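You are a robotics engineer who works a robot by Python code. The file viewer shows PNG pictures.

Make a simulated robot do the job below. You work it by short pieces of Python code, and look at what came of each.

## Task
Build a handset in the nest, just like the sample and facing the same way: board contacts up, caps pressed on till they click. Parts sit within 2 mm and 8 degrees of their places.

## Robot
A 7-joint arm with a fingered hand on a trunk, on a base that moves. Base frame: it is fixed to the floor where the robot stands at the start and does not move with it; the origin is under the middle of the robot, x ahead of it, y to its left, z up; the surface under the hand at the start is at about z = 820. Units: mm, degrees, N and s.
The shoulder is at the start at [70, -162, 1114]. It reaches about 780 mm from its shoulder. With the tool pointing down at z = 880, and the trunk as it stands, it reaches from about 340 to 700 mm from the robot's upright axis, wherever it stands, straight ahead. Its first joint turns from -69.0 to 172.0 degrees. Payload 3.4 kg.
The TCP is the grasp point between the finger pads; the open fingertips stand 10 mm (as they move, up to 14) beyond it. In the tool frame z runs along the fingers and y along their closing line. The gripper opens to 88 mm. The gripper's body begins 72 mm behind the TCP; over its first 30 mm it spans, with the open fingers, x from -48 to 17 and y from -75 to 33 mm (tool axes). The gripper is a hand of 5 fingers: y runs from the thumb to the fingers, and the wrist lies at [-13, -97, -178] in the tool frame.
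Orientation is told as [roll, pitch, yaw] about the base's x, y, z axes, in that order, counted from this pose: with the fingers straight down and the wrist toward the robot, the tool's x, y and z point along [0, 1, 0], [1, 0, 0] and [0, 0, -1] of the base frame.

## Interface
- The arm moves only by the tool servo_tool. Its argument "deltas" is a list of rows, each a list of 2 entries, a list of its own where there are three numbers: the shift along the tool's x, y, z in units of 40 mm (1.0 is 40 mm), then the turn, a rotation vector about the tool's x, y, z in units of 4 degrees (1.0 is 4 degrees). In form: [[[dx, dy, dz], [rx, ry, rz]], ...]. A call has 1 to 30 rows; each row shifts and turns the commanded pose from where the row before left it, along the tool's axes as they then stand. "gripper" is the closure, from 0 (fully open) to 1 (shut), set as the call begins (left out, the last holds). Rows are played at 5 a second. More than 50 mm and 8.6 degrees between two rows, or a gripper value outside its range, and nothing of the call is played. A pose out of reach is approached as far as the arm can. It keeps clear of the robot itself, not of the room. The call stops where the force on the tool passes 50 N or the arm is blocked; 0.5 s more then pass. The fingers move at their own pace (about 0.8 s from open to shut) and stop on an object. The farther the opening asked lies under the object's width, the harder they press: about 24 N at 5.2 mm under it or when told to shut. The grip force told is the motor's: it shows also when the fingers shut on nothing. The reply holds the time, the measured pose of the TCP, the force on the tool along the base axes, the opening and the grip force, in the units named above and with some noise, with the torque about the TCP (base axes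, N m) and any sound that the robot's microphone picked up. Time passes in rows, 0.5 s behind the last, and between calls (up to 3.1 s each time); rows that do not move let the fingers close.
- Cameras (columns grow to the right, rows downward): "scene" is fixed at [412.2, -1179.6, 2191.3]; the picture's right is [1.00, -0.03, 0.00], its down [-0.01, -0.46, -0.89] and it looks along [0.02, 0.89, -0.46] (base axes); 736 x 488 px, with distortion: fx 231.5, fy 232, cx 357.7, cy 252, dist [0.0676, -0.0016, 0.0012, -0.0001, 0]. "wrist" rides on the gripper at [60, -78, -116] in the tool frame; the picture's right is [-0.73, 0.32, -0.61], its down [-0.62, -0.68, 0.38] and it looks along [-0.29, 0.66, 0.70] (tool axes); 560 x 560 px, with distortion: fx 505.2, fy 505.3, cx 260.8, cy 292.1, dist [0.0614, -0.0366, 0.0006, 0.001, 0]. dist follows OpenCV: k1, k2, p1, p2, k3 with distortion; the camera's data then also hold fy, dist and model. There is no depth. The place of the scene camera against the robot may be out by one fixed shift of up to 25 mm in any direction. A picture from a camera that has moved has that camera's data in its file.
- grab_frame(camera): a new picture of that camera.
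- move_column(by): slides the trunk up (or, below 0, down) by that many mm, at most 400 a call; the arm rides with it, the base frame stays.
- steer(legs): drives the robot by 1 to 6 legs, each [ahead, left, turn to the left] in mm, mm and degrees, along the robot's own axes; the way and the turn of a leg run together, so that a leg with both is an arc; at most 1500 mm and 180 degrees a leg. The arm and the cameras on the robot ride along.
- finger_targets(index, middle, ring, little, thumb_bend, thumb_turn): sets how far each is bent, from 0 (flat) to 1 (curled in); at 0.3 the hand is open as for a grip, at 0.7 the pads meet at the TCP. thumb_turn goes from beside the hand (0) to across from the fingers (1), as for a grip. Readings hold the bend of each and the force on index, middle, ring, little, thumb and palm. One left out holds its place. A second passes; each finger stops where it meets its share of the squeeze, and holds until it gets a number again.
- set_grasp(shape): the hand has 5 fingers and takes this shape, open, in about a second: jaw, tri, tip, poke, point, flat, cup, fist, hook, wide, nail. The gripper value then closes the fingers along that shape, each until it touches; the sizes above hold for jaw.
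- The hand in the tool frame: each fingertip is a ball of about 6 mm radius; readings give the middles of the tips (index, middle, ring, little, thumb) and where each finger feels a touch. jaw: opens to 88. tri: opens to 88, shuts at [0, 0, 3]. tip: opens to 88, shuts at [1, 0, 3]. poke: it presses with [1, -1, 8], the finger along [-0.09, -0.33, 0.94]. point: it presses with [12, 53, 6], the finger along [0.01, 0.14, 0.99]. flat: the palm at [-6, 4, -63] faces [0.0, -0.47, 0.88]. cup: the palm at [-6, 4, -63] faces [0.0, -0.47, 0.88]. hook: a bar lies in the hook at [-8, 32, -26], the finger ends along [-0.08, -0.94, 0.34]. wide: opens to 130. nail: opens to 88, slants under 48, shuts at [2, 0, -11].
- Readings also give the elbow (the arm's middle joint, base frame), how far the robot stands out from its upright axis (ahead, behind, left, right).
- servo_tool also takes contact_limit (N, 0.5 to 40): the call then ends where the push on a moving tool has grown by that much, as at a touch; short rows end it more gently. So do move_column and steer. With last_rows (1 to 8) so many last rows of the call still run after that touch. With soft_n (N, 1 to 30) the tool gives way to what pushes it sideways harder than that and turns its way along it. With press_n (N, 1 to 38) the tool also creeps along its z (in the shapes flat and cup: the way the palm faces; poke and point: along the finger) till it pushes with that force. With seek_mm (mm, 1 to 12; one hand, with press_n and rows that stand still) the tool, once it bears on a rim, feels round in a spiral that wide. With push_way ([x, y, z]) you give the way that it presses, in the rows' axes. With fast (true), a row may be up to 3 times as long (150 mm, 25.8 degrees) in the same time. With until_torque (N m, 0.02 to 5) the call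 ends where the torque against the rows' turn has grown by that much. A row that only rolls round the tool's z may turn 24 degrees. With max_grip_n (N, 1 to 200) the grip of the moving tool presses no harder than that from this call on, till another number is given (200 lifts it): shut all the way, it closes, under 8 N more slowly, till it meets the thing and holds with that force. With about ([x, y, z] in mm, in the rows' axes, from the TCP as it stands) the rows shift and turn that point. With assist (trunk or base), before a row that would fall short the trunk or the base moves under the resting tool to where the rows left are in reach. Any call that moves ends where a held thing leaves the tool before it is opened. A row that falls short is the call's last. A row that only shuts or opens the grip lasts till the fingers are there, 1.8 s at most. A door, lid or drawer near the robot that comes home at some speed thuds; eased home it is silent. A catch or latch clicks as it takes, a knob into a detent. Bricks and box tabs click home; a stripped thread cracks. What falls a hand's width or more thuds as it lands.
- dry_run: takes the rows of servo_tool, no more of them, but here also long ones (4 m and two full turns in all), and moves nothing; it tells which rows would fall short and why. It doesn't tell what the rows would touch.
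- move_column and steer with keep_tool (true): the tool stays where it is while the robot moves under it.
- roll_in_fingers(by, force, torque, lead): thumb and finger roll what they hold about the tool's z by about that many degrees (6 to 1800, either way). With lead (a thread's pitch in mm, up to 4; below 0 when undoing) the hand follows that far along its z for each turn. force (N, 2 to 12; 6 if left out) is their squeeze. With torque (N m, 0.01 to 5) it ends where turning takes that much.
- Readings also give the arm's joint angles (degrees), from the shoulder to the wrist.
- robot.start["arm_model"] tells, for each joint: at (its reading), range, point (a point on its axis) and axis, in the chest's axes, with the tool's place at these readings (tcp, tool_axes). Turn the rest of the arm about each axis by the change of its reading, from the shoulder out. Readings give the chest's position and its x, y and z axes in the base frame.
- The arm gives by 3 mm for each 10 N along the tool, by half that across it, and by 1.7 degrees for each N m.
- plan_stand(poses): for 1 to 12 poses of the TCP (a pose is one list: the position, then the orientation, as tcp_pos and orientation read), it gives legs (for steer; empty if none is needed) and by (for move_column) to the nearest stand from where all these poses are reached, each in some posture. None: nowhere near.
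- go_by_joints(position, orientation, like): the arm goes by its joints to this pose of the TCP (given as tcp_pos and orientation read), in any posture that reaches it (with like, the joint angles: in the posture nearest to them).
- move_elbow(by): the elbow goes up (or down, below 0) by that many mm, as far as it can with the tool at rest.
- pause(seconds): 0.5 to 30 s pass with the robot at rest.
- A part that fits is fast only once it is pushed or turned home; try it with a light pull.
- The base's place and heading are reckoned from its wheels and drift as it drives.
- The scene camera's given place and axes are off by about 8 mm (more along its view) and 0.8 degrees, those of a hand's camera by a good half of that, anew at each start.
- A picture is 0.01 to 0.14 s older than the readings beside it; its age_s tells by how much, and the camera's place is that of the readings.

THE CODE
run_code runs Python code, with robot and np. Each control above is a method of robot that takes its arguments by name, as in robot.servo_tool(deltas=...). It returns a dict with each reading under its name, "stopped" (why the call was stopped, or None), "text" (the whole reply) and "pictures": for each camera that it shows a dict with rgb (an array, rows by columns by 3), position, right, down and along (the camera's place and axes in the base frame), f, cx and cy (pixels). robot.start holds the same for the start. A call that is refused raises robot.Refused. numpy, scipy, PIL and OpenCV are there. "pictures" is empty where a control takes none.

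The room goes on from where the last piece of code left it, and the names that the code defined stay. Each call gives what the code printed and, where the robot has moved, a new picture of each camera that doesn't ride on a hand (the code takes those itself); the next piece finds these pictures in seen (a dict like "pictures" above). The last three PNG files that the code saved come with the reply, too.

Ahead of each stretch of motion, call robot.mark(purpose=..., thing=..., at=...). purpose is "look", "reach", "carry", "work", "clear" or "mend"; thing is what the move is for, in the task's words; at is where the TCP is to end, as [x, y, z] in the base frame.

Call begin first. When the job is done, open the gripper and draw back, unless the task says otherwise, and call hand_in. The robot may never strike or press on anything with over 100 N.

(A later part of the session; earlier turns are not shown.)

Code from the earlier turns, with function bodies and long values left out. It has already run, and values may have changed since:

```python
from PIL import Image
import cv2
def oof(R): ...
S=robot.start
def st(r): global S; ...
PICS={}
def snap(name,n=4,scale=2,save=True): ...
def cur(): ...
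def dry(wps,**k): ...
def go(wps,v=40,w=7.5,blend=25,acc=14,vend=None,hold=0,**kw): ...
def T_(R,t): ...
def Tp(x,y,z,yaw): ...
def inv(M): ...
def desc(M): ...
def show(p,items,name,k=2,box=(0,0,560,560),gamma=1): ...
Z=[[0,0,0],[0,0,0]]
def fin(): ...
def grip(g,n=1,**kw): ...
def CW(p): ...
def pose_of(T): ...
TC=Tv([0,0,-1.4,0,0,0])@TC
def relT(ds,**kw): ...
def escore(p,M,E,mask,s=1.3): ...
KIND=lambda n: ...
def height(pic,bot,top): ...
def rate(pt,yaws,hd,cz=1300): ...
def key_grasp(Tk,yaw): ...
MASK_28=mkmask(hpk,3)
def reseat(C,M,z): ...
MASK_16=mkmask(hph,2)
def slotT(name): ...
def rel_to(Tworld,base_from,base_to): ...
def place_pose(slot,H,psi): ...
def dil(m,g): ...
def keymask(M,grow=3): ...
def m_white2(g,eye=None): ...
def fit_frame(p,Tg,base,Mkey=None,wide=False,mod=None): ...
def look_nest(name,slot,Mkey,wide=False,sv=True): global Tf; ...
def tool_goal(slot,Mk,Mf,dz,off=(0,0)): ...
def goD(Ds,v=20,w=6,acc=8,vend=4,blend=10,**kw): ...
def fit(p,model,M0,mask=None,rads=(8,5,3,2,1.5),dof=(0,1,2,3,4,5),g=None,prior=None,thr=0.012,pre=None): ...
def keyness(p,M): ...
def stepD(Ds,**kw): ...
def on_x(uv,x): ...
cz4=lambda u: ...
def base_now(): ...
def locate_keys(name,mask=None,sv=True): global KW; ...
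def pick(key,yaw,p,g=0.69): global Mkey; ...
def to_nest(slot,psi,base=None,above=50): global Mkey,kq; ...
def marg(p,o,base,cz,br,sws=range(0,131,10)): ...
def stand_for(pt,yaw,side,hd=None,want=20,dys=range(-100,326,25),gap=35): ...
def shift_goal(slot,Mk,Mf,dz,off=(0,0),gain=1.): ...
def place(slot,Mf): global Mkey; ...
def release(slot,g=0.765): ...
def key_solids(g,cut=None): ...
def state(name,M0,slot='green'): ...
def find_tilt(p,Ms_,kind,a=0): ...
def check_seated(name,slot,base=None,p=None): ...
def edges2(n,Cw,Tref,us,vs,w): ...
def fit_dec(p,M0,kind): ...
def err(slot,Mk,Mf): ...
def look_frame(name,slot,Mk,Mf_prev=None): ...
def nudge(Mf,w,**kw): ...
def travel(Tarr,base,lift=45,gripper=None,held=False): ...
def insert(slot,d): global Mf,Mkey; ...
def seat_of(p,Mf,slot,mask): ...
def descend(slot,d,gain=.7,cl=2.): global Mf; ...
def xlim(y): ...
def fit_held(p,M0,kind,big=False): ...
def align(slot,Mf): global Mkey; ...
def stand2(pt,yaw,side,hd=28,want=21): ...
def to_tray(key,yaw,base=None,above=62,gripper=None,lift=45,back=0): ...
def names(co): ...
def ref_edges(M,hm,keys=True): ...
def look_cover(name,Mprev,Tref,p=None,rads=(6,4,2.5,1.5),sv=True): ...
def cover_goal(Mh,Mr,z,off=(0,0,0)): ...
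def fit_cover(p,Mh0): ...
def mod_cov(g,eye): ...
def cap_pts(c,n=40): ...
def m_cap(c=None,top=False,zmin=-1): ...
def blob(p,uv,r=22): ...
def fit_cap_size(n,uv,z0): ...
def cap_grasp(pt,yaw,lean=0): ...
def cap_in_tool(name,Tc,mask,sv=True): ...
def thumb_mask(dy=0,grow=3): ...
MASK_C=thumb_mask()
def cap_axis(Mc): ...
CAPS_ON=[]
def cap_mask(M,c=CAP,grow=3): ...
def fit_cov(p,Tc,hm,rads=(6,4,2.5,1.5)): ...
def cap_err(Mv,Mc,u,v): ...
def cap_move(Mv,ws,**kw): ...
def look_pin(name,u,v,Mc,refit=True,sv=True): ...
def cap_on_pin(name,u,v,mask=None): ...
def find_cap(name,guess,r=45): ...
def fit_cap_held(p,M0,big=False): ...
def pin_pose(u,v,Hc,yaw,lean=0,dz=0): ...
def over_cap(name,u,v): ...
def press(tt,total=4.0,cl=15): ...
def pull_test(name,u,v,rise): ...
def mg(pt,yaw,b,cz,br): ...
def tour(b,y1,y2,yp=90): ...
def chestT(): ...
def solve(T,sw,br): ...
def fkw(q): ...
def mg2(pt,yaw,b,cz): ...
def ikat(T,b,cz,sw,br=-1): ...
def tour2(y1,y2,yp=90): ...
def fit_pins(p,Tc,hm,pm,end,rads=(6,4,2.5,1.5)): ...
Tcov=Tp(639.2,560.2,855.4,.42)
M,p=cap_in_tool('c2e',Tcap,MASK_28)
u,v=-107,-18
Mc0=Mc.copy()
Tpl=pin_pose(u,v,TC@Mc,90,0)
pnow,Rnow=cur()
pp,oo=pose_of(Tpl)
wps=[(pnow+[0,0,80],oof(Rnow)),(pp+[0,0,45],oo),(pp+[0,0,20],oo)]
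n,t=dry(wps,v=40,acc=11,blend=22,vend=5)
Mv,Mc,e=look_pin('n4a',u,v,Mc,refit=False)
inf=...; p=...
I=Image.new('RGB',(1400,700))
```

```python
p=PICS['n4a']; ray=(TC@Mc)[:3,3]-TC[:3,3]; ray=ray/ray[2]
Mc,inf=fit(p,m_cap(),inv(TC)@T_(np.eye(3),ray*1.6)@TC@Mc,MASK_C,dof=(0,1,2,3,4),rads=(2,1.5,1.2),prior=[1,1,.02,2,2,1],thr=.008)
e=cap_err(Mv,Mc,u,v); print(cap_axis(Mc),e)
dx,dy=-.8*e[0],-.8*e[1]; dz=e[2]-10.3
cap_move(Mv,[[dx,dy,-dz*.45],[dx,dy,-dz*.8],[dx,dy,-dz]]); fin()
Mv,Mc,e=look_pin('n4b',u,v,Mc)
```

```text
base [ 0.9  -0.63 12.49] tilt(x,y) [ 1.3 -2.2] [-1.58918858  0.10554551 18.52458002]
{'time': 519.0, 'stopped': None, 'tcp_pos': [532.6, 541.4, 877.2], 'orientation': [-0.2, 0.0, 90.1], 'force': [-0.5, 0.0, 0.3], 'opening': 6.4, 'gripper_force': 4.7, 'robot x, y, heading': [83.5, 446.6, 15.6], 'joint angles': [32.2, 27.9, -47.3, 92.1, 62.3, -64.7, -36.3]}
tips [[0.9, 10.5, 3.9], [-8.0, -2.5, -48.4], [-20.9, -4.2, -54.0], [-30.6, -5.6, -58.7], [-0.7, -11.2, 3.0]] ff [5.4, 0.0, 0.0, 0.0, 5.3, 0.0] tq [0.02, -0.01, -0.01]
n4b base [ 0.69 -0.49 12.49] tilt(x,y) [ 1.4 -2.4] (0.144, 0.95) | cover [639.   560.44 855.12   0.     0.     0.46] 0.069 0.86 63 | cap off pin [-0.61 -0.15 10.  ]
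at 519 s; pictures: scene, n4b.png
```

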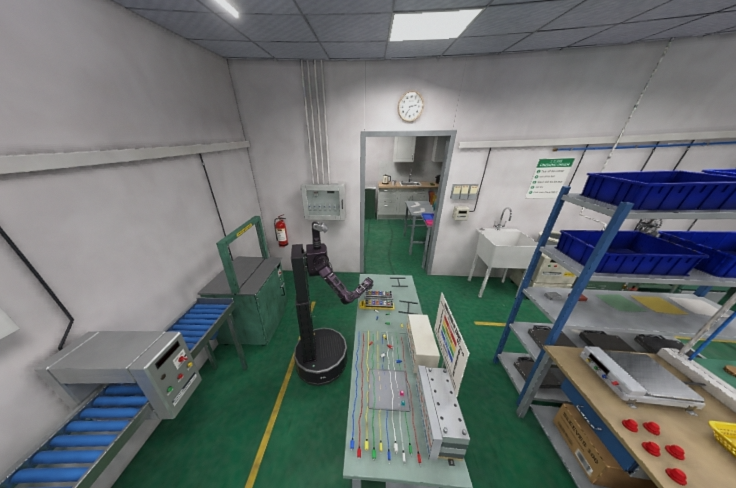

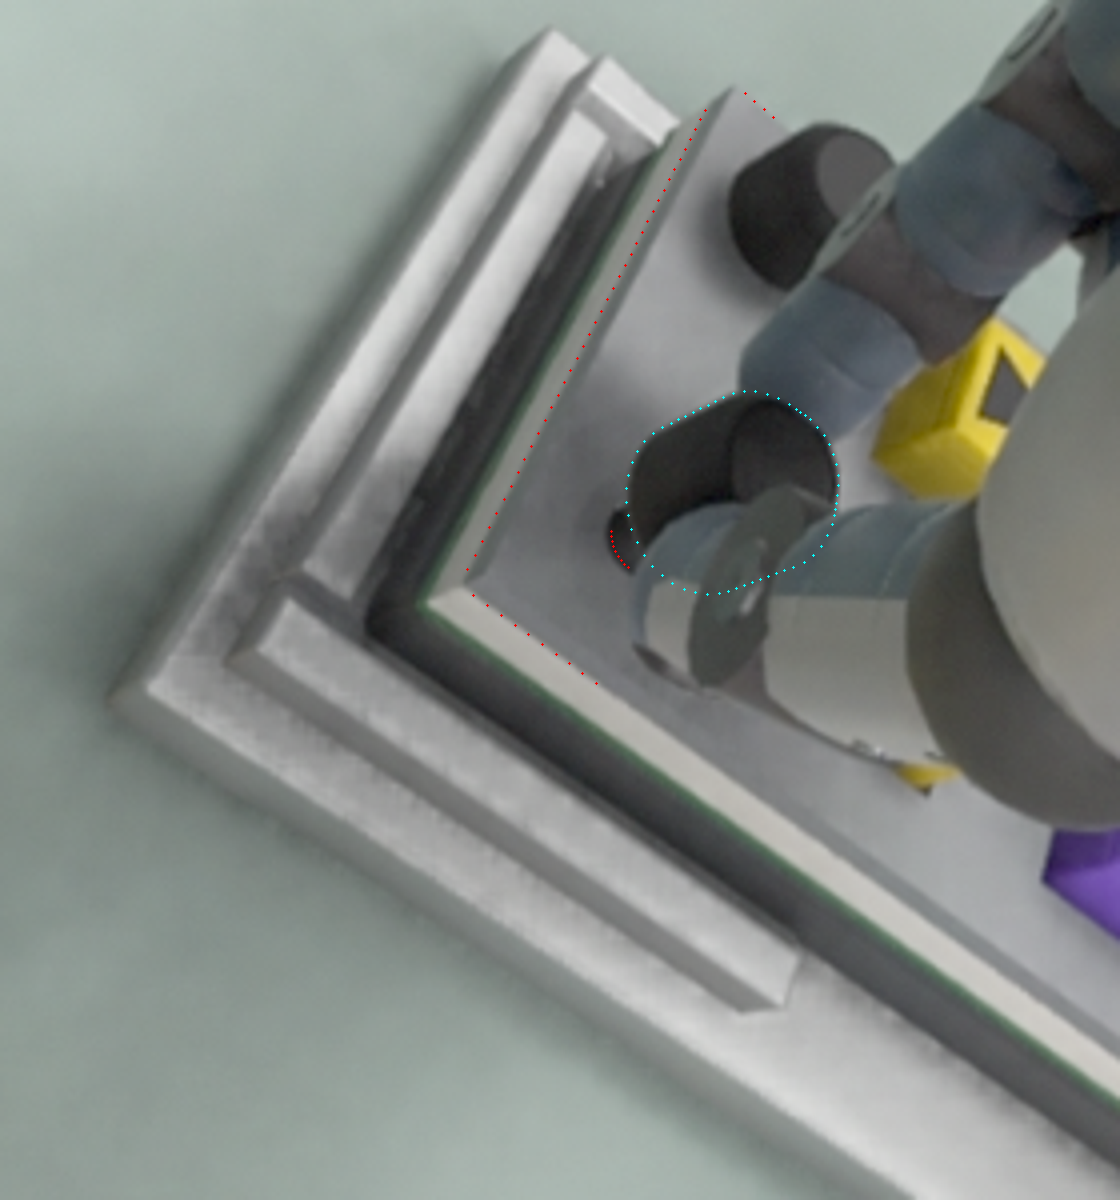

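```python
dx,dy=.5,.1
cap_move(Mv,[[dx,dy,-1.5],[dx,dy,-3],[dx,dy,-4.5],[dx,dy,-6],[dx,dy,-7.3]],contact_limit=2.5); fin()
Mv,Mc2,e=look_pin('n4c',u,v,Mc)
```

```text
{'time': 520.3, 'stopped': None, 'tcp_pos': [533.3, 541.9, 870.9], 'orientation': [-0.1, 0.0, 90.0], 'force': [0.0, 0.5, 0.1], 'opening': 6.4, 'gripper_force': 4.9, 'robot x, y, heading': [83.5, 446.6, 15.6], 'joint angles': [32.0, 27.5, -47.5, 90.5, 62.5, -63.8, -37.5]}
tips [[0.9, 10.5, 3.9], [-8.0, -2.5, -48.4], [-20.9, -4.2, -54.0], [-30.6, -5.6, -58.7], [-0.7, -11.2, 3.0]] ff [5.0, 0.0, 0.0, 0.0, 4.9, 0.1] tq [-0.01, 0.03, 0.01]
n4c base [ 1.35 -0.39 12.45] tilt(x,y) [-0.1 -3.2] (0.084, 0.97) | cover [638.98 560.32 856.22   0.     0.     0.39] 0.053 1.0 51 | cap off pin [0.19 0.17 2.43]
at 520 s; pictures: scene, n4c.png
```

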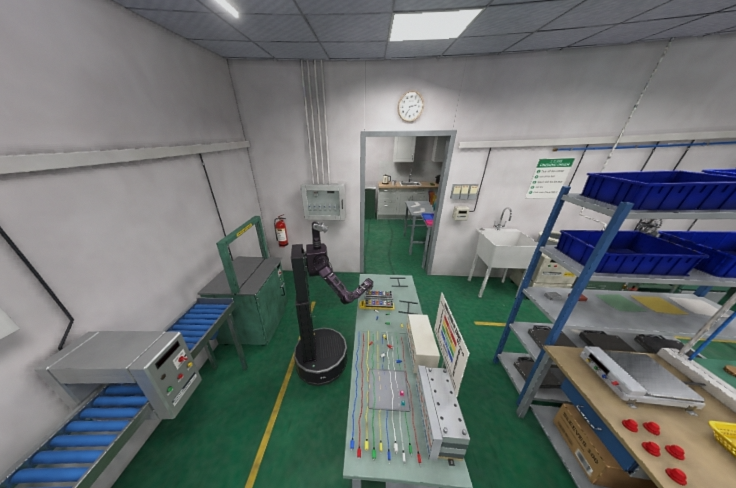

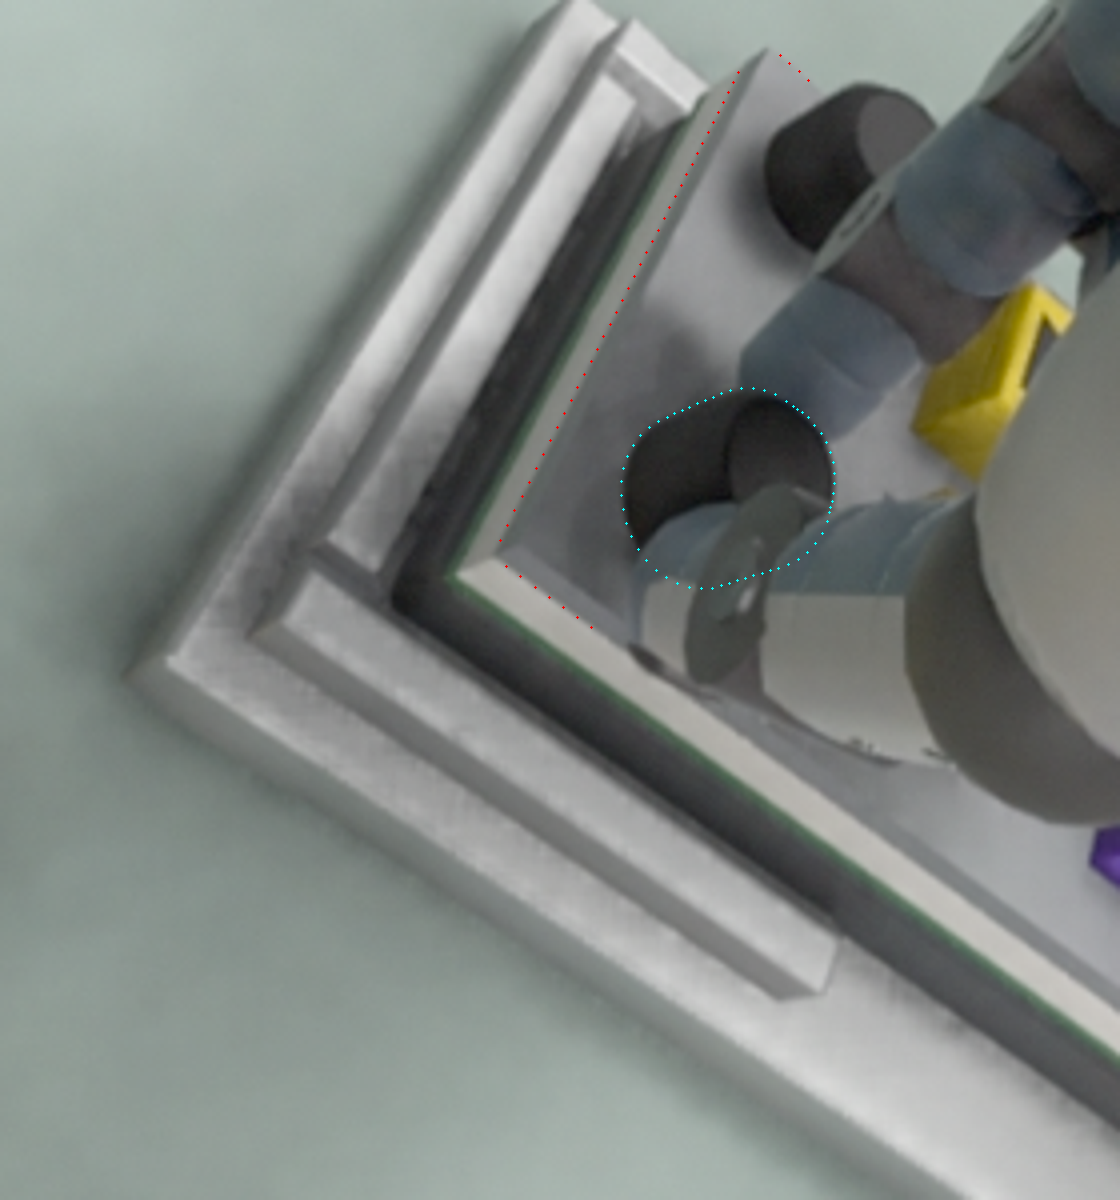

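```python
robot.mark(purpose='work',thing='cap',at=[532.5,541.5,876.0])
grip(.77)
Mv,M=cap_on_pin('n4d',u,v)
assert abs(desc(inv(Mv)@M)[2])<4
relT([[0,0,-9],[0,0,-9]])
r=st(robot.set_grasp(shape='poke')); fin()
p=snap('n4e',n=1,save=False); C=CW(p)
show(p,[(inv(C)@Tcov@Tp(u,v,2.2,0),m_cap()),(inv(C)@Tcov@Tp(u,-v,2.2,0),m_cap())],'n4e',k=3,box=(60,200,420,560),gamma=.6)
```

```text
{'time': 521.7, 'stopped': None, 'tcp_pos': [533.7, 542.1, 871.0], 'orientation': [-0.2, 0.0, 90.0], 'force': [-1.0, 0.0, 0.4], 'opening': 19.8, 'gripper_force': 0.1, 'robot x, y, heading': [83.5, 446.6, 15.6], 'joint angles': [32.0, 27.5, -47.5, 90.5, 62.4, -63.8, -37.5]}
tips [[1.5, 16.0, 3.7], [-6.6, -5.0, -40.4], [-20.6, -4.4, -47.9], [-30.3, -7.6, -52.9], [0.2, -17.4, 2.4]] ff [0.1, 0.0, 0.0, 0.0, 0.0, 0.1] tq [-0.01, -0.01, -0.05]
n4d cover [638.97 560.3  856.31   0.     0.     0.41] 0.057 1.0 cap [-106.91  -17.83    1.52] 0.109 0.89 54 in tool [ 1.83 -0.59 13.38]
{'time': 522.5, 'stopped': None, 'tcp_pos': [532.3, 541.2, 888.5], 'orientation': [-0.2, 0.0, 90.1], 'force': [-0.3, 0.3, 0.2], 'opening': 19.8, 'gripper_force': 0.0, 'robot x, y, heading': [83.5, 446.6, 15.6], 'joint angles': [32.8, 28.5, -47.0, 94.0, 62.4, -65.9, -34.8]}
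{'time': 524.1, 'stopped': None, 'tcp_pos': [532.1, 541.3, 888.4], 'orientation': [-0.1, 0.0, 90.1], 'force': [-0.5, -1.0, -0.1], 'opening': 0.0, 'gripper_force': 0.1, 'robot x, y, heading': [83.5, 446.6, 15.6], 'joint angles': [32.8, 28.5, -47.0, 93.9, 62.5, -65.9, -34.8]}
tips [[0.9, 3.7, 4.0], [-6.5, -2.8, -34.6], [-21.4, -5.7, -40.7], [-32.4, -7.1, -47.4], [10.2, 0.6, -32.1]] ff [0.1, 0.0, 0.0, 0.0, 0.0, 0.1] tq [0.03, -0.01, 0.01]
at 524 s; pictures: scene, n4d.png, n4e.png
```

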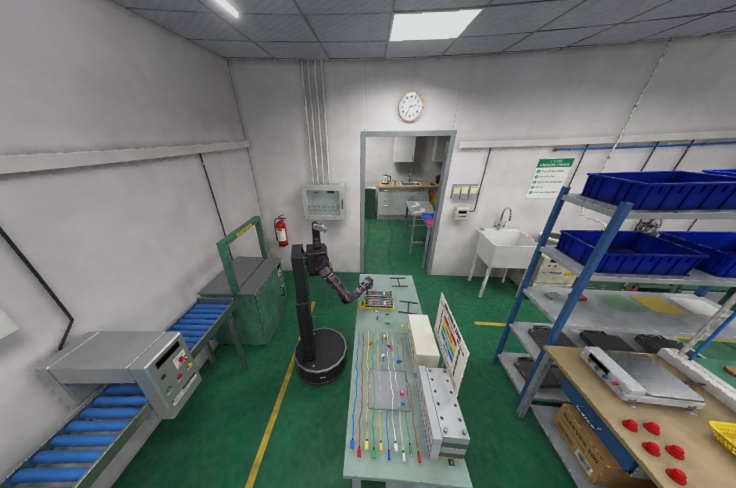

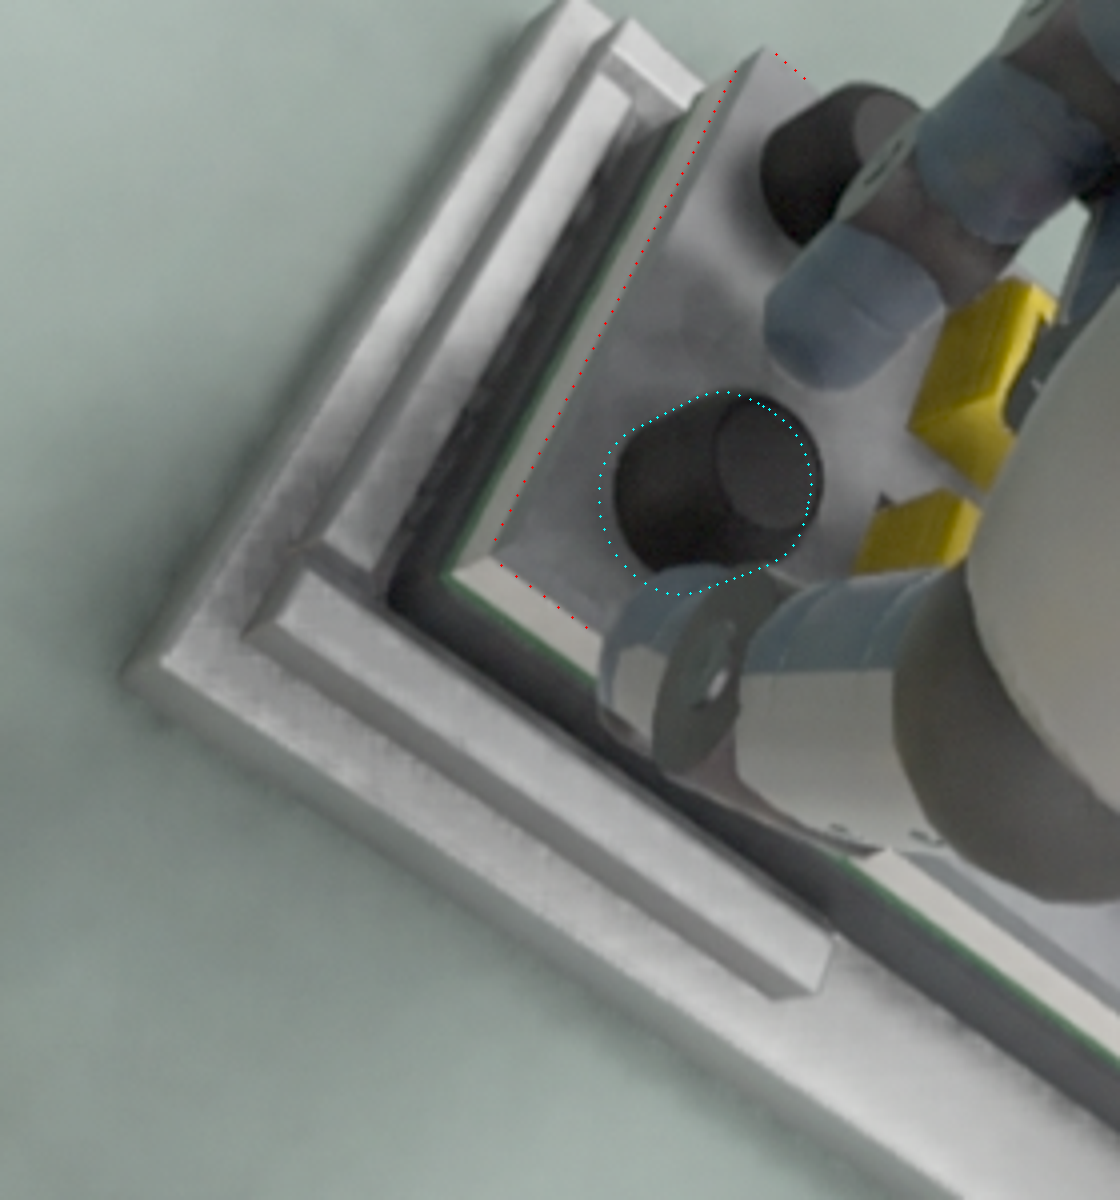

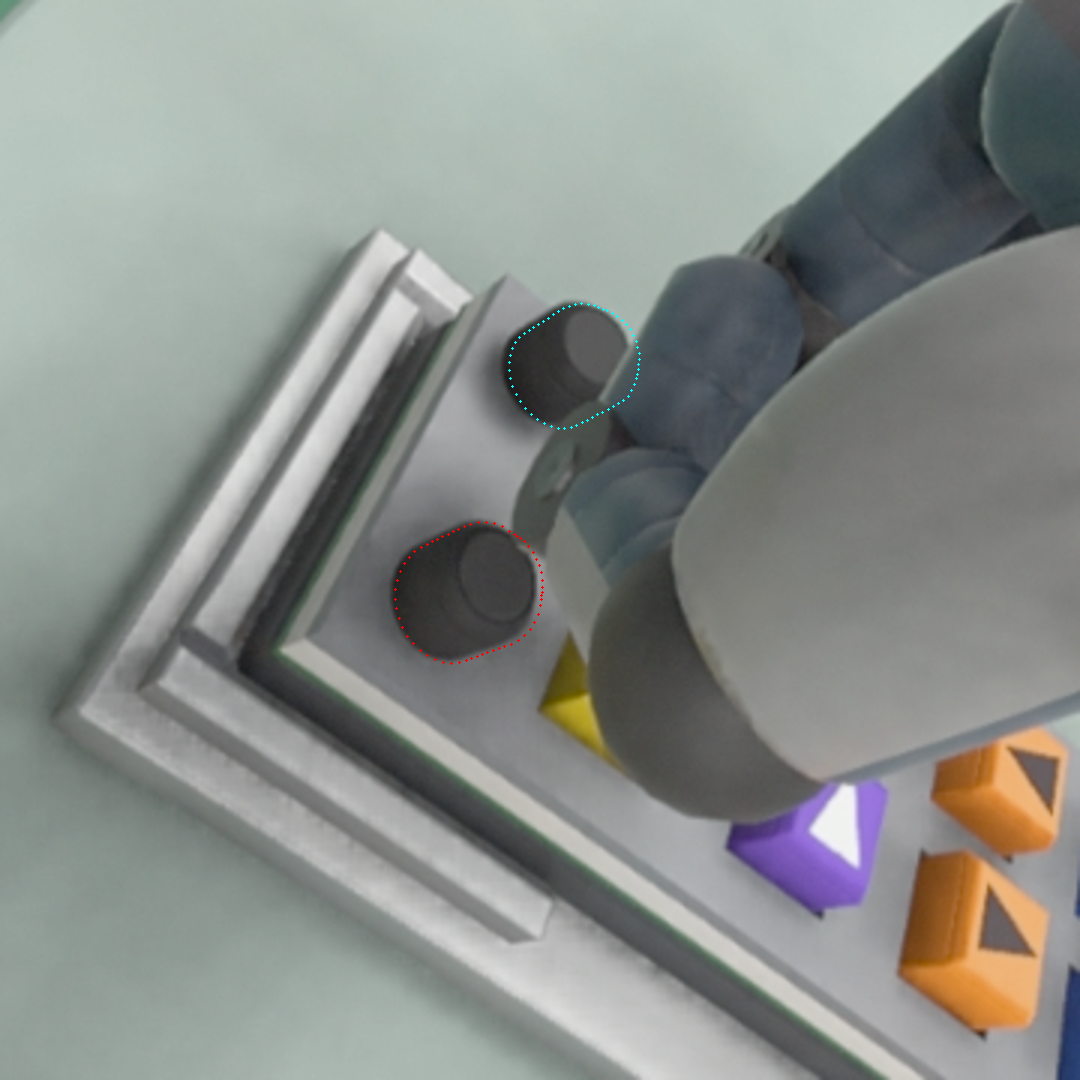

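```python
MASK_P=np.zeros((560,560),np.uint8)
poly=np.array([[505,520],[515,470],[560,415],[595,395],[640,320],[680,255],[740,240],[780,195],[1010,0],[1080,0],[1080,710],[880,790],[740,830],[600,770],[580,650],[540,570]])/3+[60,200]
cv2.fillPoly(MASK_P,[np.vstack([poly[:9],[[400,150],[560,150],[560,440]],poly[10:]]).astype(np.int32)],1); MASK_P=dil(MASK_P>0,2)
def cap_top(name,u,v,h=2):
    p=snap(name,n=1,save=False); C=CW(p)
    M,i2=fit(p,m_cap(),inv(C)@Tcov@Tp(u,v,h,0),MASK_P,dof=(0,1),rads=(6,4,2.5,1.5)); top=(TC@M@Tp(0,0,11.8,0))[:3,3]
    print('cap',desc(C@M)[:3],'top in tool',top.round(2),i2['mad'],i2['inl'],i2['n']); return top
tt=cap_top('n4f',u,v)
def poke(tt,cl=16):
    dx,dy=np.clip((tt[:2]-[1,2.3])*.9,-4,4); z0=tt[2]-9.5-2.5
    r=relT([[dx*.6,dy*.6,z0*.55],[dx*.4,dy*.4,z0*.45]]+[[0,0,1.4]]*9,contact_limit=cl); fin(); print(S.get('touch'),S.get('heard')); return r
assert np.abs(tt[:2]).max()<4 and 15<tt[2]<23
r=poke(tt)
```

```text
cap [531.61 541.35 857.4 ] top in tool [-0.2   0.12 19.36] 0.086 1.0 50
{'time': 526.7, 'stopped': None, 'tcp_pos': [533.4, 542.4, 876.0], 'orientation': [-0.2, -0.5, 90.1], 'force': [0.2, 1.5, 13.2], 'opening': 0.0, 'gripper_force': 0.0, 'robot x, y, heading': [83.5, 446.6, 15.6], 'joint angles': [32.1, 27.8, -47.2, 91.0, 62.9, -63.8, -37.5]}
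!! heard: snap
tips [[2.0, -0.9, 1.7], [-6.4, -3.1, -39.9], [-20.8, -5.8, -46.7], [-30.7, -7.3, -52.5], [5.3, -3.1, -34.2]] ff [12.3, 0.0, 0.0, 0.1, 0.0, 0.1] tq [0.04, 0.05, 0.0]
[[5.2, 2.4, 8.1], None, None, None, None] snap
at 527 s; pictures: scene
```

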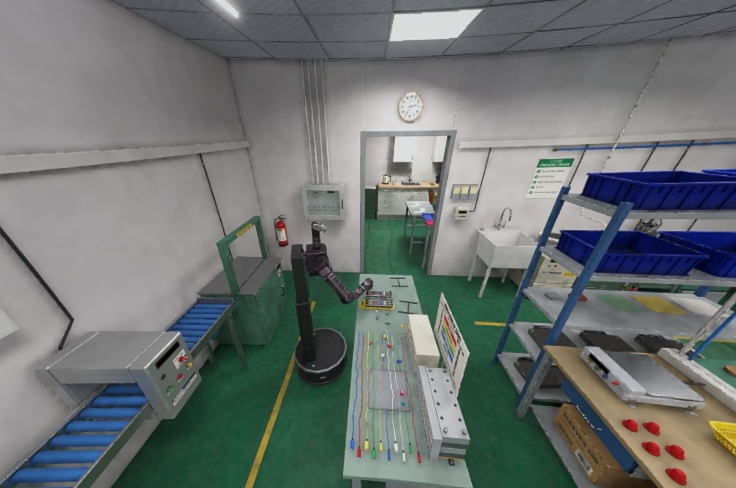

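```python
CAPS_ON.append((-107,-18))
robot.mark(purpose='work',thing='cap',at=[532.8,575.5,876.0])
relT([[0,0,-8],[0,2,-9],[.1,16,-2.5],[.1,14,0],[0,4,0]]); fin()
u,v=-107,18
tt=cap_top('n3i',u,v)
p=PICS['n3i']; C=CW(p)
show(p,[(inv(C)@Tcov@Tp(u,v,2.2,0),m_cap()),(inv(C)@Tcov@Tp(u,-v,.7,0),m_cap())],'n3i',k=3,box=(60,200,420,560),gamma=.6)
```

```text
{'time': 528.0, 'stopped': None, 'tcp_pos': [534.5, 577.2, 887.7], 'orientation': [0.0, -0.1, 90.1], 'force': [-0.9, 0.5, 0.1], 'opening': 0.0, 'gripper_force': 0.0, 'robot x, y, heading': [83.5, 446.6, 15.6], 'joint angles': [35.4, 23.0, -48.7, 89.3, 60.2, -66.0, -33.5]}
tips [[2.3, 0.3, 3.1], [-6.4, -3.1, -39.9], [-20.8, -5.8, -46.7], [-30.7, -7.3, -52.5], [5.3, -3.1, -34.2]] ff [0.1, 0.0, 0.0, 0.0, 0.1, 0.0] tq [-0.01, 0.04, -0.04]
cap [531.59 577.25 857.4 ] top in tool [ 3.13  0.81 19.01] 0.075 1.0 55
at 528 s; pictures: scene, n3i.png
```

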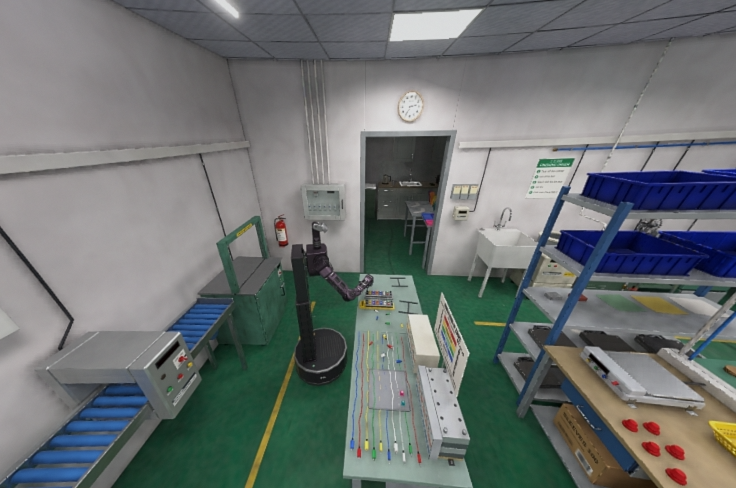

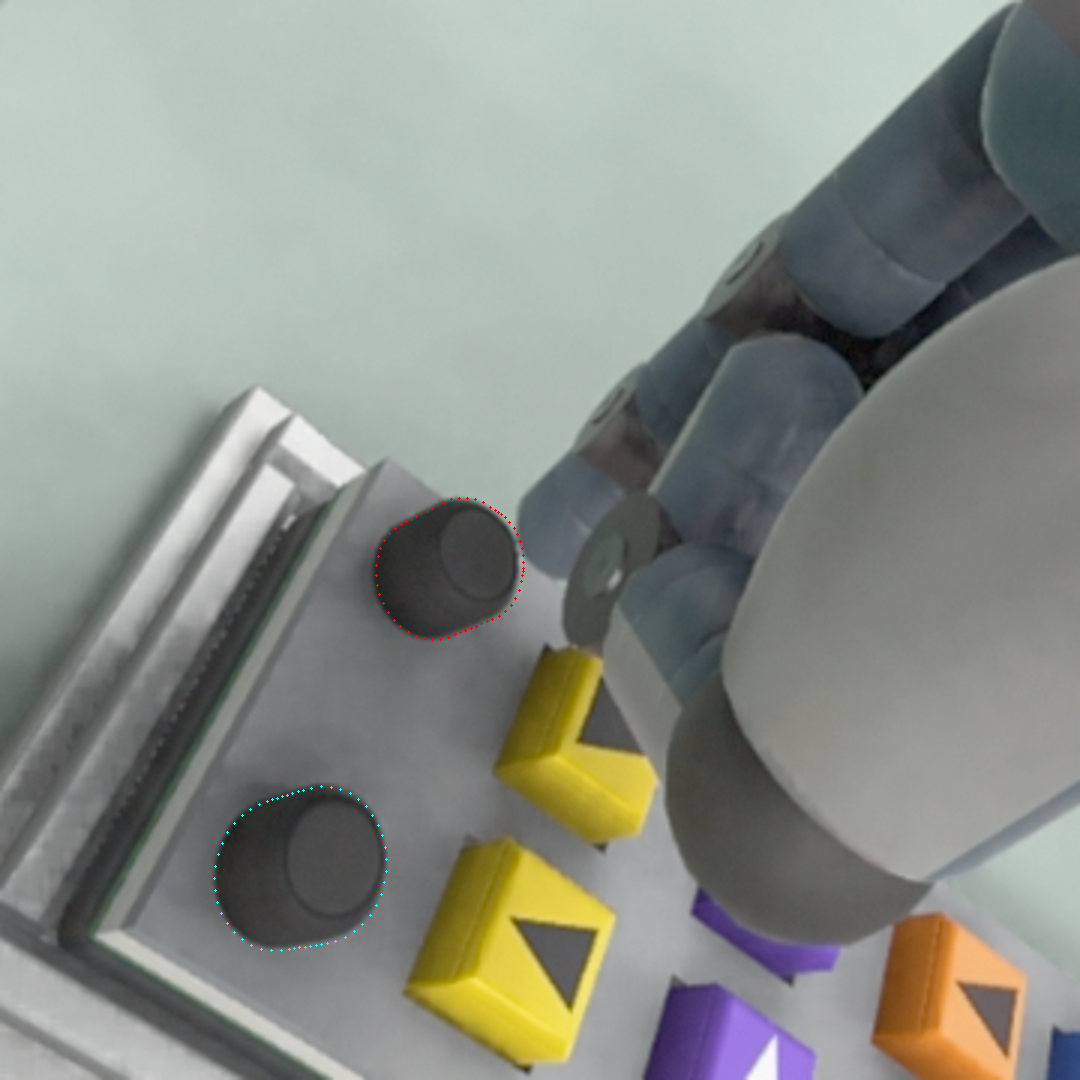

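```python
r=poke(tt-np.array([1.2,-2.1,-.4]))
```

```text
{'time': 530.7, 'stopped': None, 'tcp_pos': [533.6, 577.8, 875.4], 'orientation': [-0.1, -0.5, 90.1], 'force': [-1.1, 2.2, 12.6], 'opening': 0.0, 'gripper_force': 0.0, 'robot x, y, heading': [83.5, 446.6, 15.6], 'joint angles': [34.4, 22.3, -49.1, 86.9, 60.1, -63.7, -35.6]}
!! heard: snap
tips [[2.1, -0.7, 2.2], [-6.4, -3.1, -39.9], [-20.8, -5.8, -46.7], [-30.7, -7.3, -52.5], [5.3, -3.1, -34.2]] ff [12.7, 0.0, 0.0, 0.0, 0.0, 0.1] tq [0.03, 0.08, -0.06]
[[4.3, 1.3, 7.4], None, None, None, None] snap
at 531 s; pictures: scene
```

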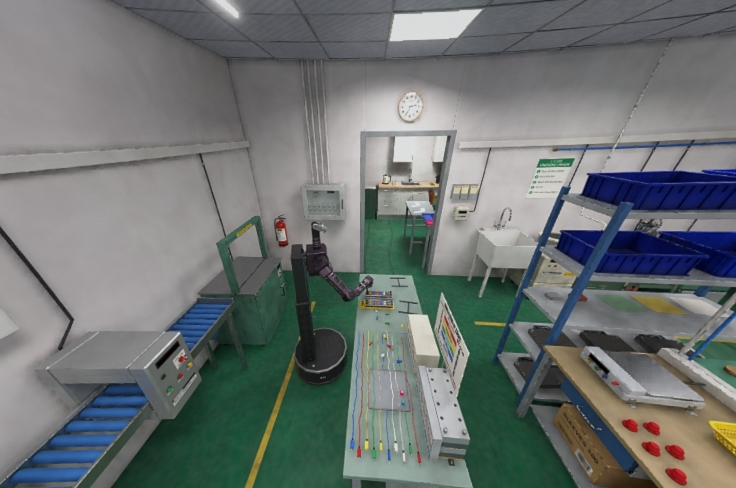

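```python
robot.mark(purpose='work',thing='cap',at=[532.5,577.5,867.0])
relT([[0,0,-9],[0,0,-9]])
r=st(robot.set_grasp(shape='tip'))
grip(.76,max_grip_n=5)
def near_caps(name,mask):
    p=snap(name,n=2,save=False); C=CW(p); Mv,inf=fit_pins(p,Tcov,mask,mask,-1)
    print('cover',desc(C@Mv),inf['mad'],inf['inl'],inf['n']); out={}
    for v_ in (18,-18):
        M,i2=fit(p,m_cap(),Mv@Tp(-107,v_,.8,0),mask,dof=(0,1,2),rads=(5,3,2,1.5),prior=[.2,.2,3,1,1,1]); out[v_]=M
        print(v_,'cap',desc(inv(Mv)@M)[:3],i2['mad'],i2['inl'],i2['n'],'in tool',desc(TC@M)[:3])
    show(p,[(Mv,inf['E'])]+[(out[k],m_cap()) for k in out],name,k=4,box=(60,260,340,560),gamma=.6); return Mv,out
Mv,Ms=near_caps('n5a',MASK_28|MASK_16)
```

```text
{'time': 531.6, 'stopped': None, 'tcp_pos': [535.8, 575.0, 885.3], 'orientation': [-0.1, -0.1, 90.2], 'force': [0.0, -0.2, 0.2], 'opening': 0.0, 'gripper_force': 0.0, 'robot x, y, heading': [83.5, 446.5, 15.6], 'joint angles': [35.3, 22.9, -48.8, 88.8, 60.1, -65.6, -33.9]}
{'time': 532.5, 'stopped': None, 'tcp_pos': [535.9, 575.2, 885.1], 'orientation': [-0.1, -0.1, 90.2], 'force': [0.2, -0.2, 0.2], 'opening': 78.1, 'gripper_force': 0.1, 'robot x, y, heading': [83.5, 446.6, 15.6], 'joint angles': [35.3, 22.9, -48.8, 88.8, 60.1, -65.5, -34.0]}
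{'time': 534.3, 'stopped': None, 'tcp_pos': [535.9, 575.2, 885.0], 'orientation': [-0.1, -0.1, 90.2], 'force': [-0.6, 0.0, -0.3], 'opening': 18.4, 'gripper_force': 0.1, 'robot x, y, heading': [83.5, 446.6, 15.6], 'joint angles': [35.3, 22.9, -48.8, 88.7, 60.1, -65.5, -34.0]}
tips [[0.5, 16.0, 3.9], [-6.4, -3.1, -39.9], [-21.1, -5.5, -46.1], [-30.3, -5.1, -52.0], [-0.5, -17.2, 3.5]] ff [0.0, 0.1, 0.0, 0.0, 0.0, 0.0] tq [-0.02, -0.02, -0.02]
cover [639.03 559.83 855.16   0.     0.     0.59] 0.058 1.0 65
18 cap [-107.43   18.12    0.53] 0.108 1.0 47 in tool [ 3.48  1.14 29.05]
-18 cap [-107.61  -18.05    0.93] 0.104 1.0 56 in tool [  3.39 -35.04  28.65]
at 534 s; pictures: scene, n5a.png
```

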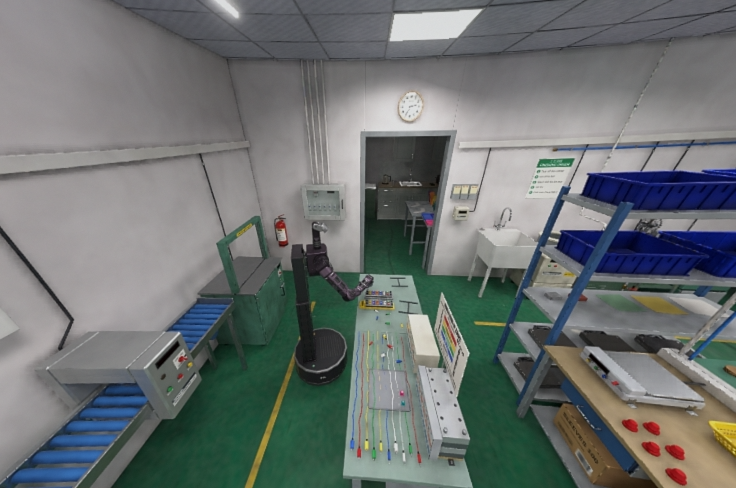

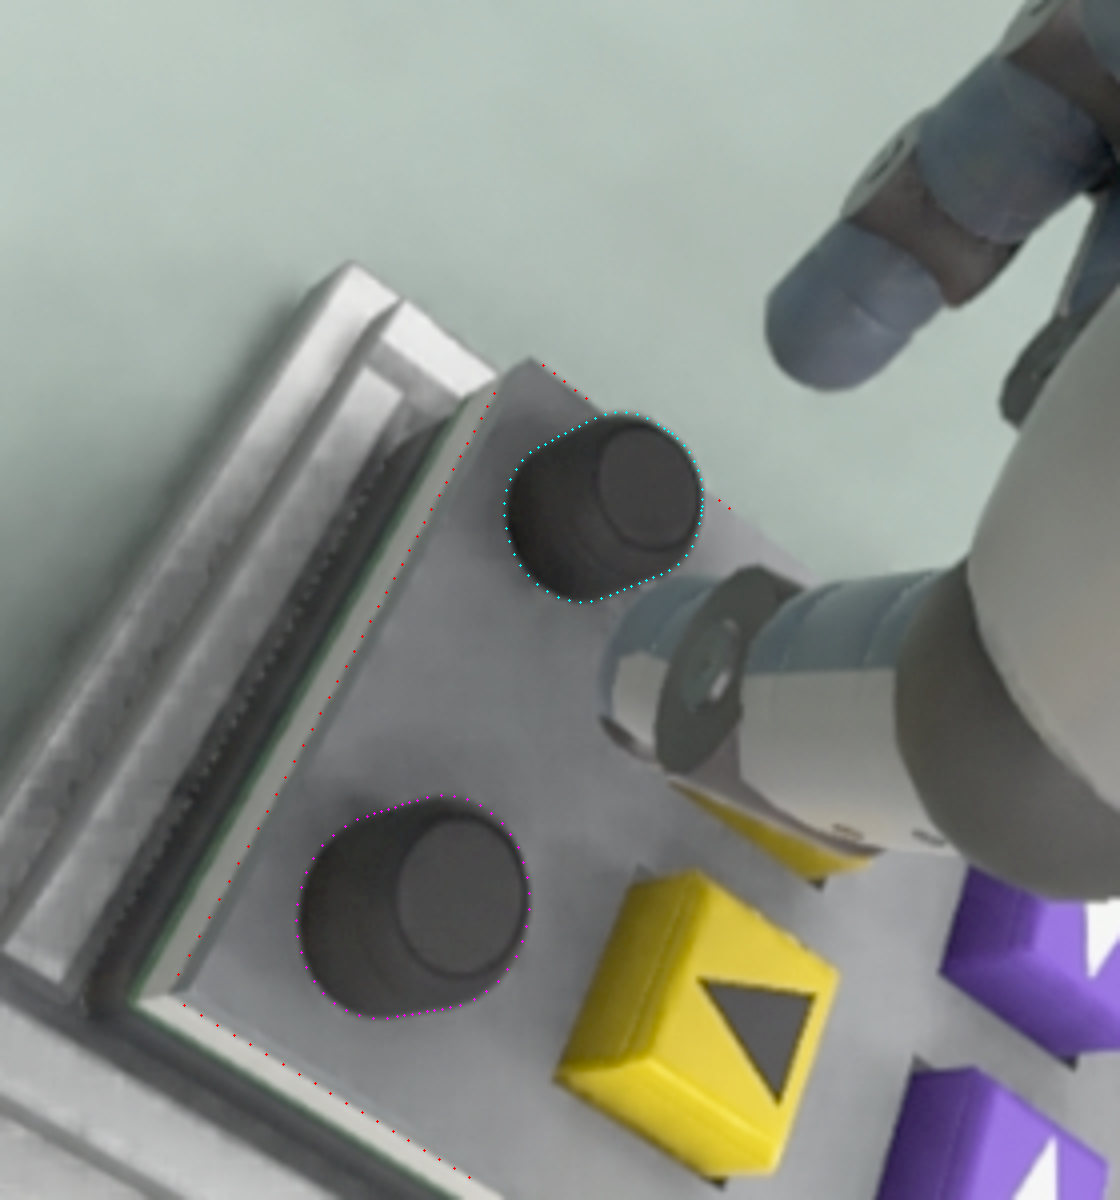

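```python
h=desc(TC@Ms[18])
relT([[(h[0]-.4)*.9,(h[1]+.4)*.9,5],[0,0,6],[0,0,4.5],[0,0,h[2]-10.7-15.5]],contact_limit=3)
Mv,Ms=near_caps('n5b',MASK_28|MASK_16)
```

```text
{'time': 535.7, 'stopped': None, 'tcp_pos': [532.0, 577.3, 865.8], 'orientation': [0.0, -0.1, 90.2], 'force': [0.6, 0.7, 0.4], 'opening': 18.3, 'gripper_force': 0.0, 'robot x, y, heading': [83.5, 446.6, 15.6], 'joint angles': [33.9, 22.0, -49.5, 86.3, 59.5, -63.2, -35.8]}
cover [639.52 559.49 855.08  -0.     0.     0.53] 0.086 0.97 67
18 cap [-107.33   18.26    0.31] 0.159 1.0 40 in tool [-0.17 -0.61 10.4 ]
-18 cap [-107.53  -18.01    0.68] 0.115 1.0 47 in tool [ -0.19 -36.87   9.97]
at 536 s; pictures: scene, n5b.png
```

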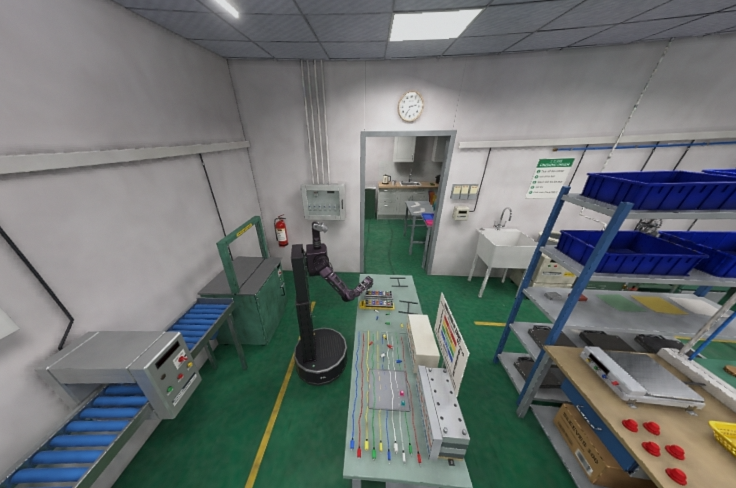

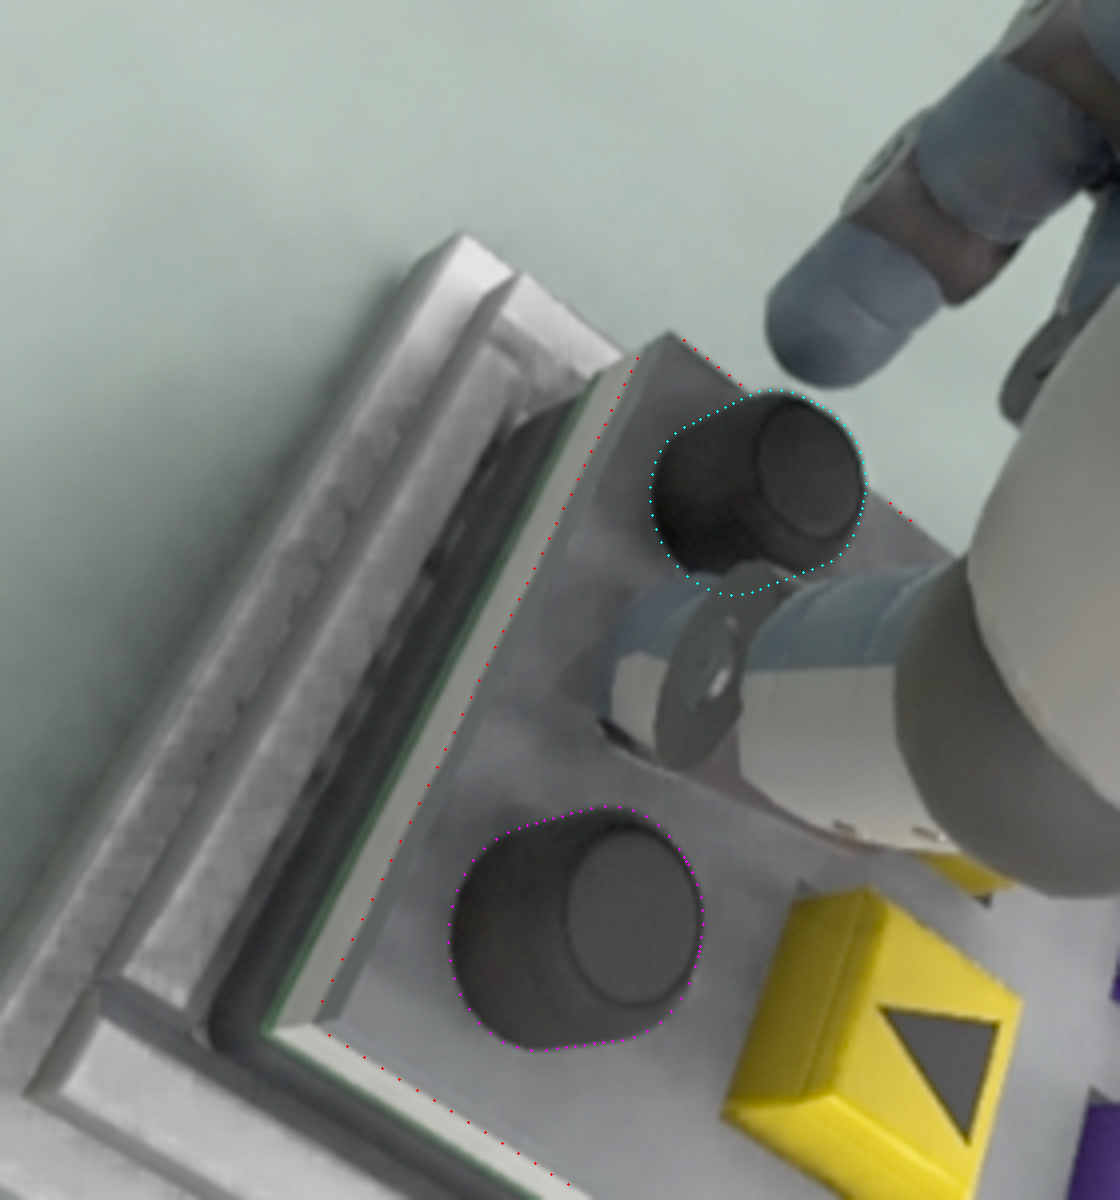

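```python
def pull(name):
    grip(1.0,max_grip_n=5); print(S.get('touch'))
    r=st(robot.servo_tool(deltas=[[[0,0,-1.3/40],[0,0,0]]]*2+[Z]*2)); fin(); print('mean',r.get('mean force'),r.get('heard'))
    return near_caps(name,MASK_C|MASK_16)
Mv,Ms=pull('n5c')
```

```text
{'time': 536.6, 'stopped': None, 'tcp_pos': [532.3, 577.0, 865.7], 'orientation': [-0.1, -0.2, 90.1], 'force': [0.0, -0.8, -0.4], 'opening': 4.8, 'gripper_force': 5.2, 'robot x, y, heading': [83.5, 446.6, 15.6], 'joint angles': [33.9, 22.0, -49.5, 86.3, 59.5, -63.2, -35.8]}
tips [[0.9, 9.5, 4.0], [-7.3, -2.2, -42.2], [-20.9, -5.9, -48.9], [-30.0, -5.8, -54.8], [-0.5, -10.3, 3.6]] ff [5.0, 0.0, 0.1, 0.1, 5.3, 0.0] tq [0.0, 0.01, -0.02]
[[1.2, 7.5, 2.6], None, None, None, [0.3, -6.9, 2.3]]
{'time': 537.6, 'stopped': None, 'tcp_pos': [531.5, 578.3, 869.2], 'orientation': [-0.1, -0.2, 90.1], 'force': [2.0, 0.4, -1.6], 'opening': 4.0, 'gripper_force': 4.9, 'robot x, y, heading': [83.5, 446.6, 15.6], 'joint angles': [34.0, 22.2, -49.4, 87.1, 59.3, -63.5, -35.2]}
tips [[0.9, 9.5, 4.0], [-7.5, -2.9, -46.6], [-21.4, -6.5, -53.2], [-31.5, -6.1, -58.5], [-0.5, -10.3, 3.6]] ff [5.2, 0.1, 0.0, 0.0, 5.0, 0.1] tq [0.0, -0.01, -0.04]
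mean [0.89, -0.3, -1.83] None
cover [639.98 561.7  855.77  -0.     0.     0.38] 0.098 0.98 63
18 cap [-107.16   17.94    0.74] 0.225 0.93 27 in tool [-1.39  1.17 12.65]
-18 cap [-106.93  -18.63   -0.34] 0.58 0.61 33 in tool [ -1.79 -35.4   13.69]
at 538 s; pictures: scene, n5c.png
```

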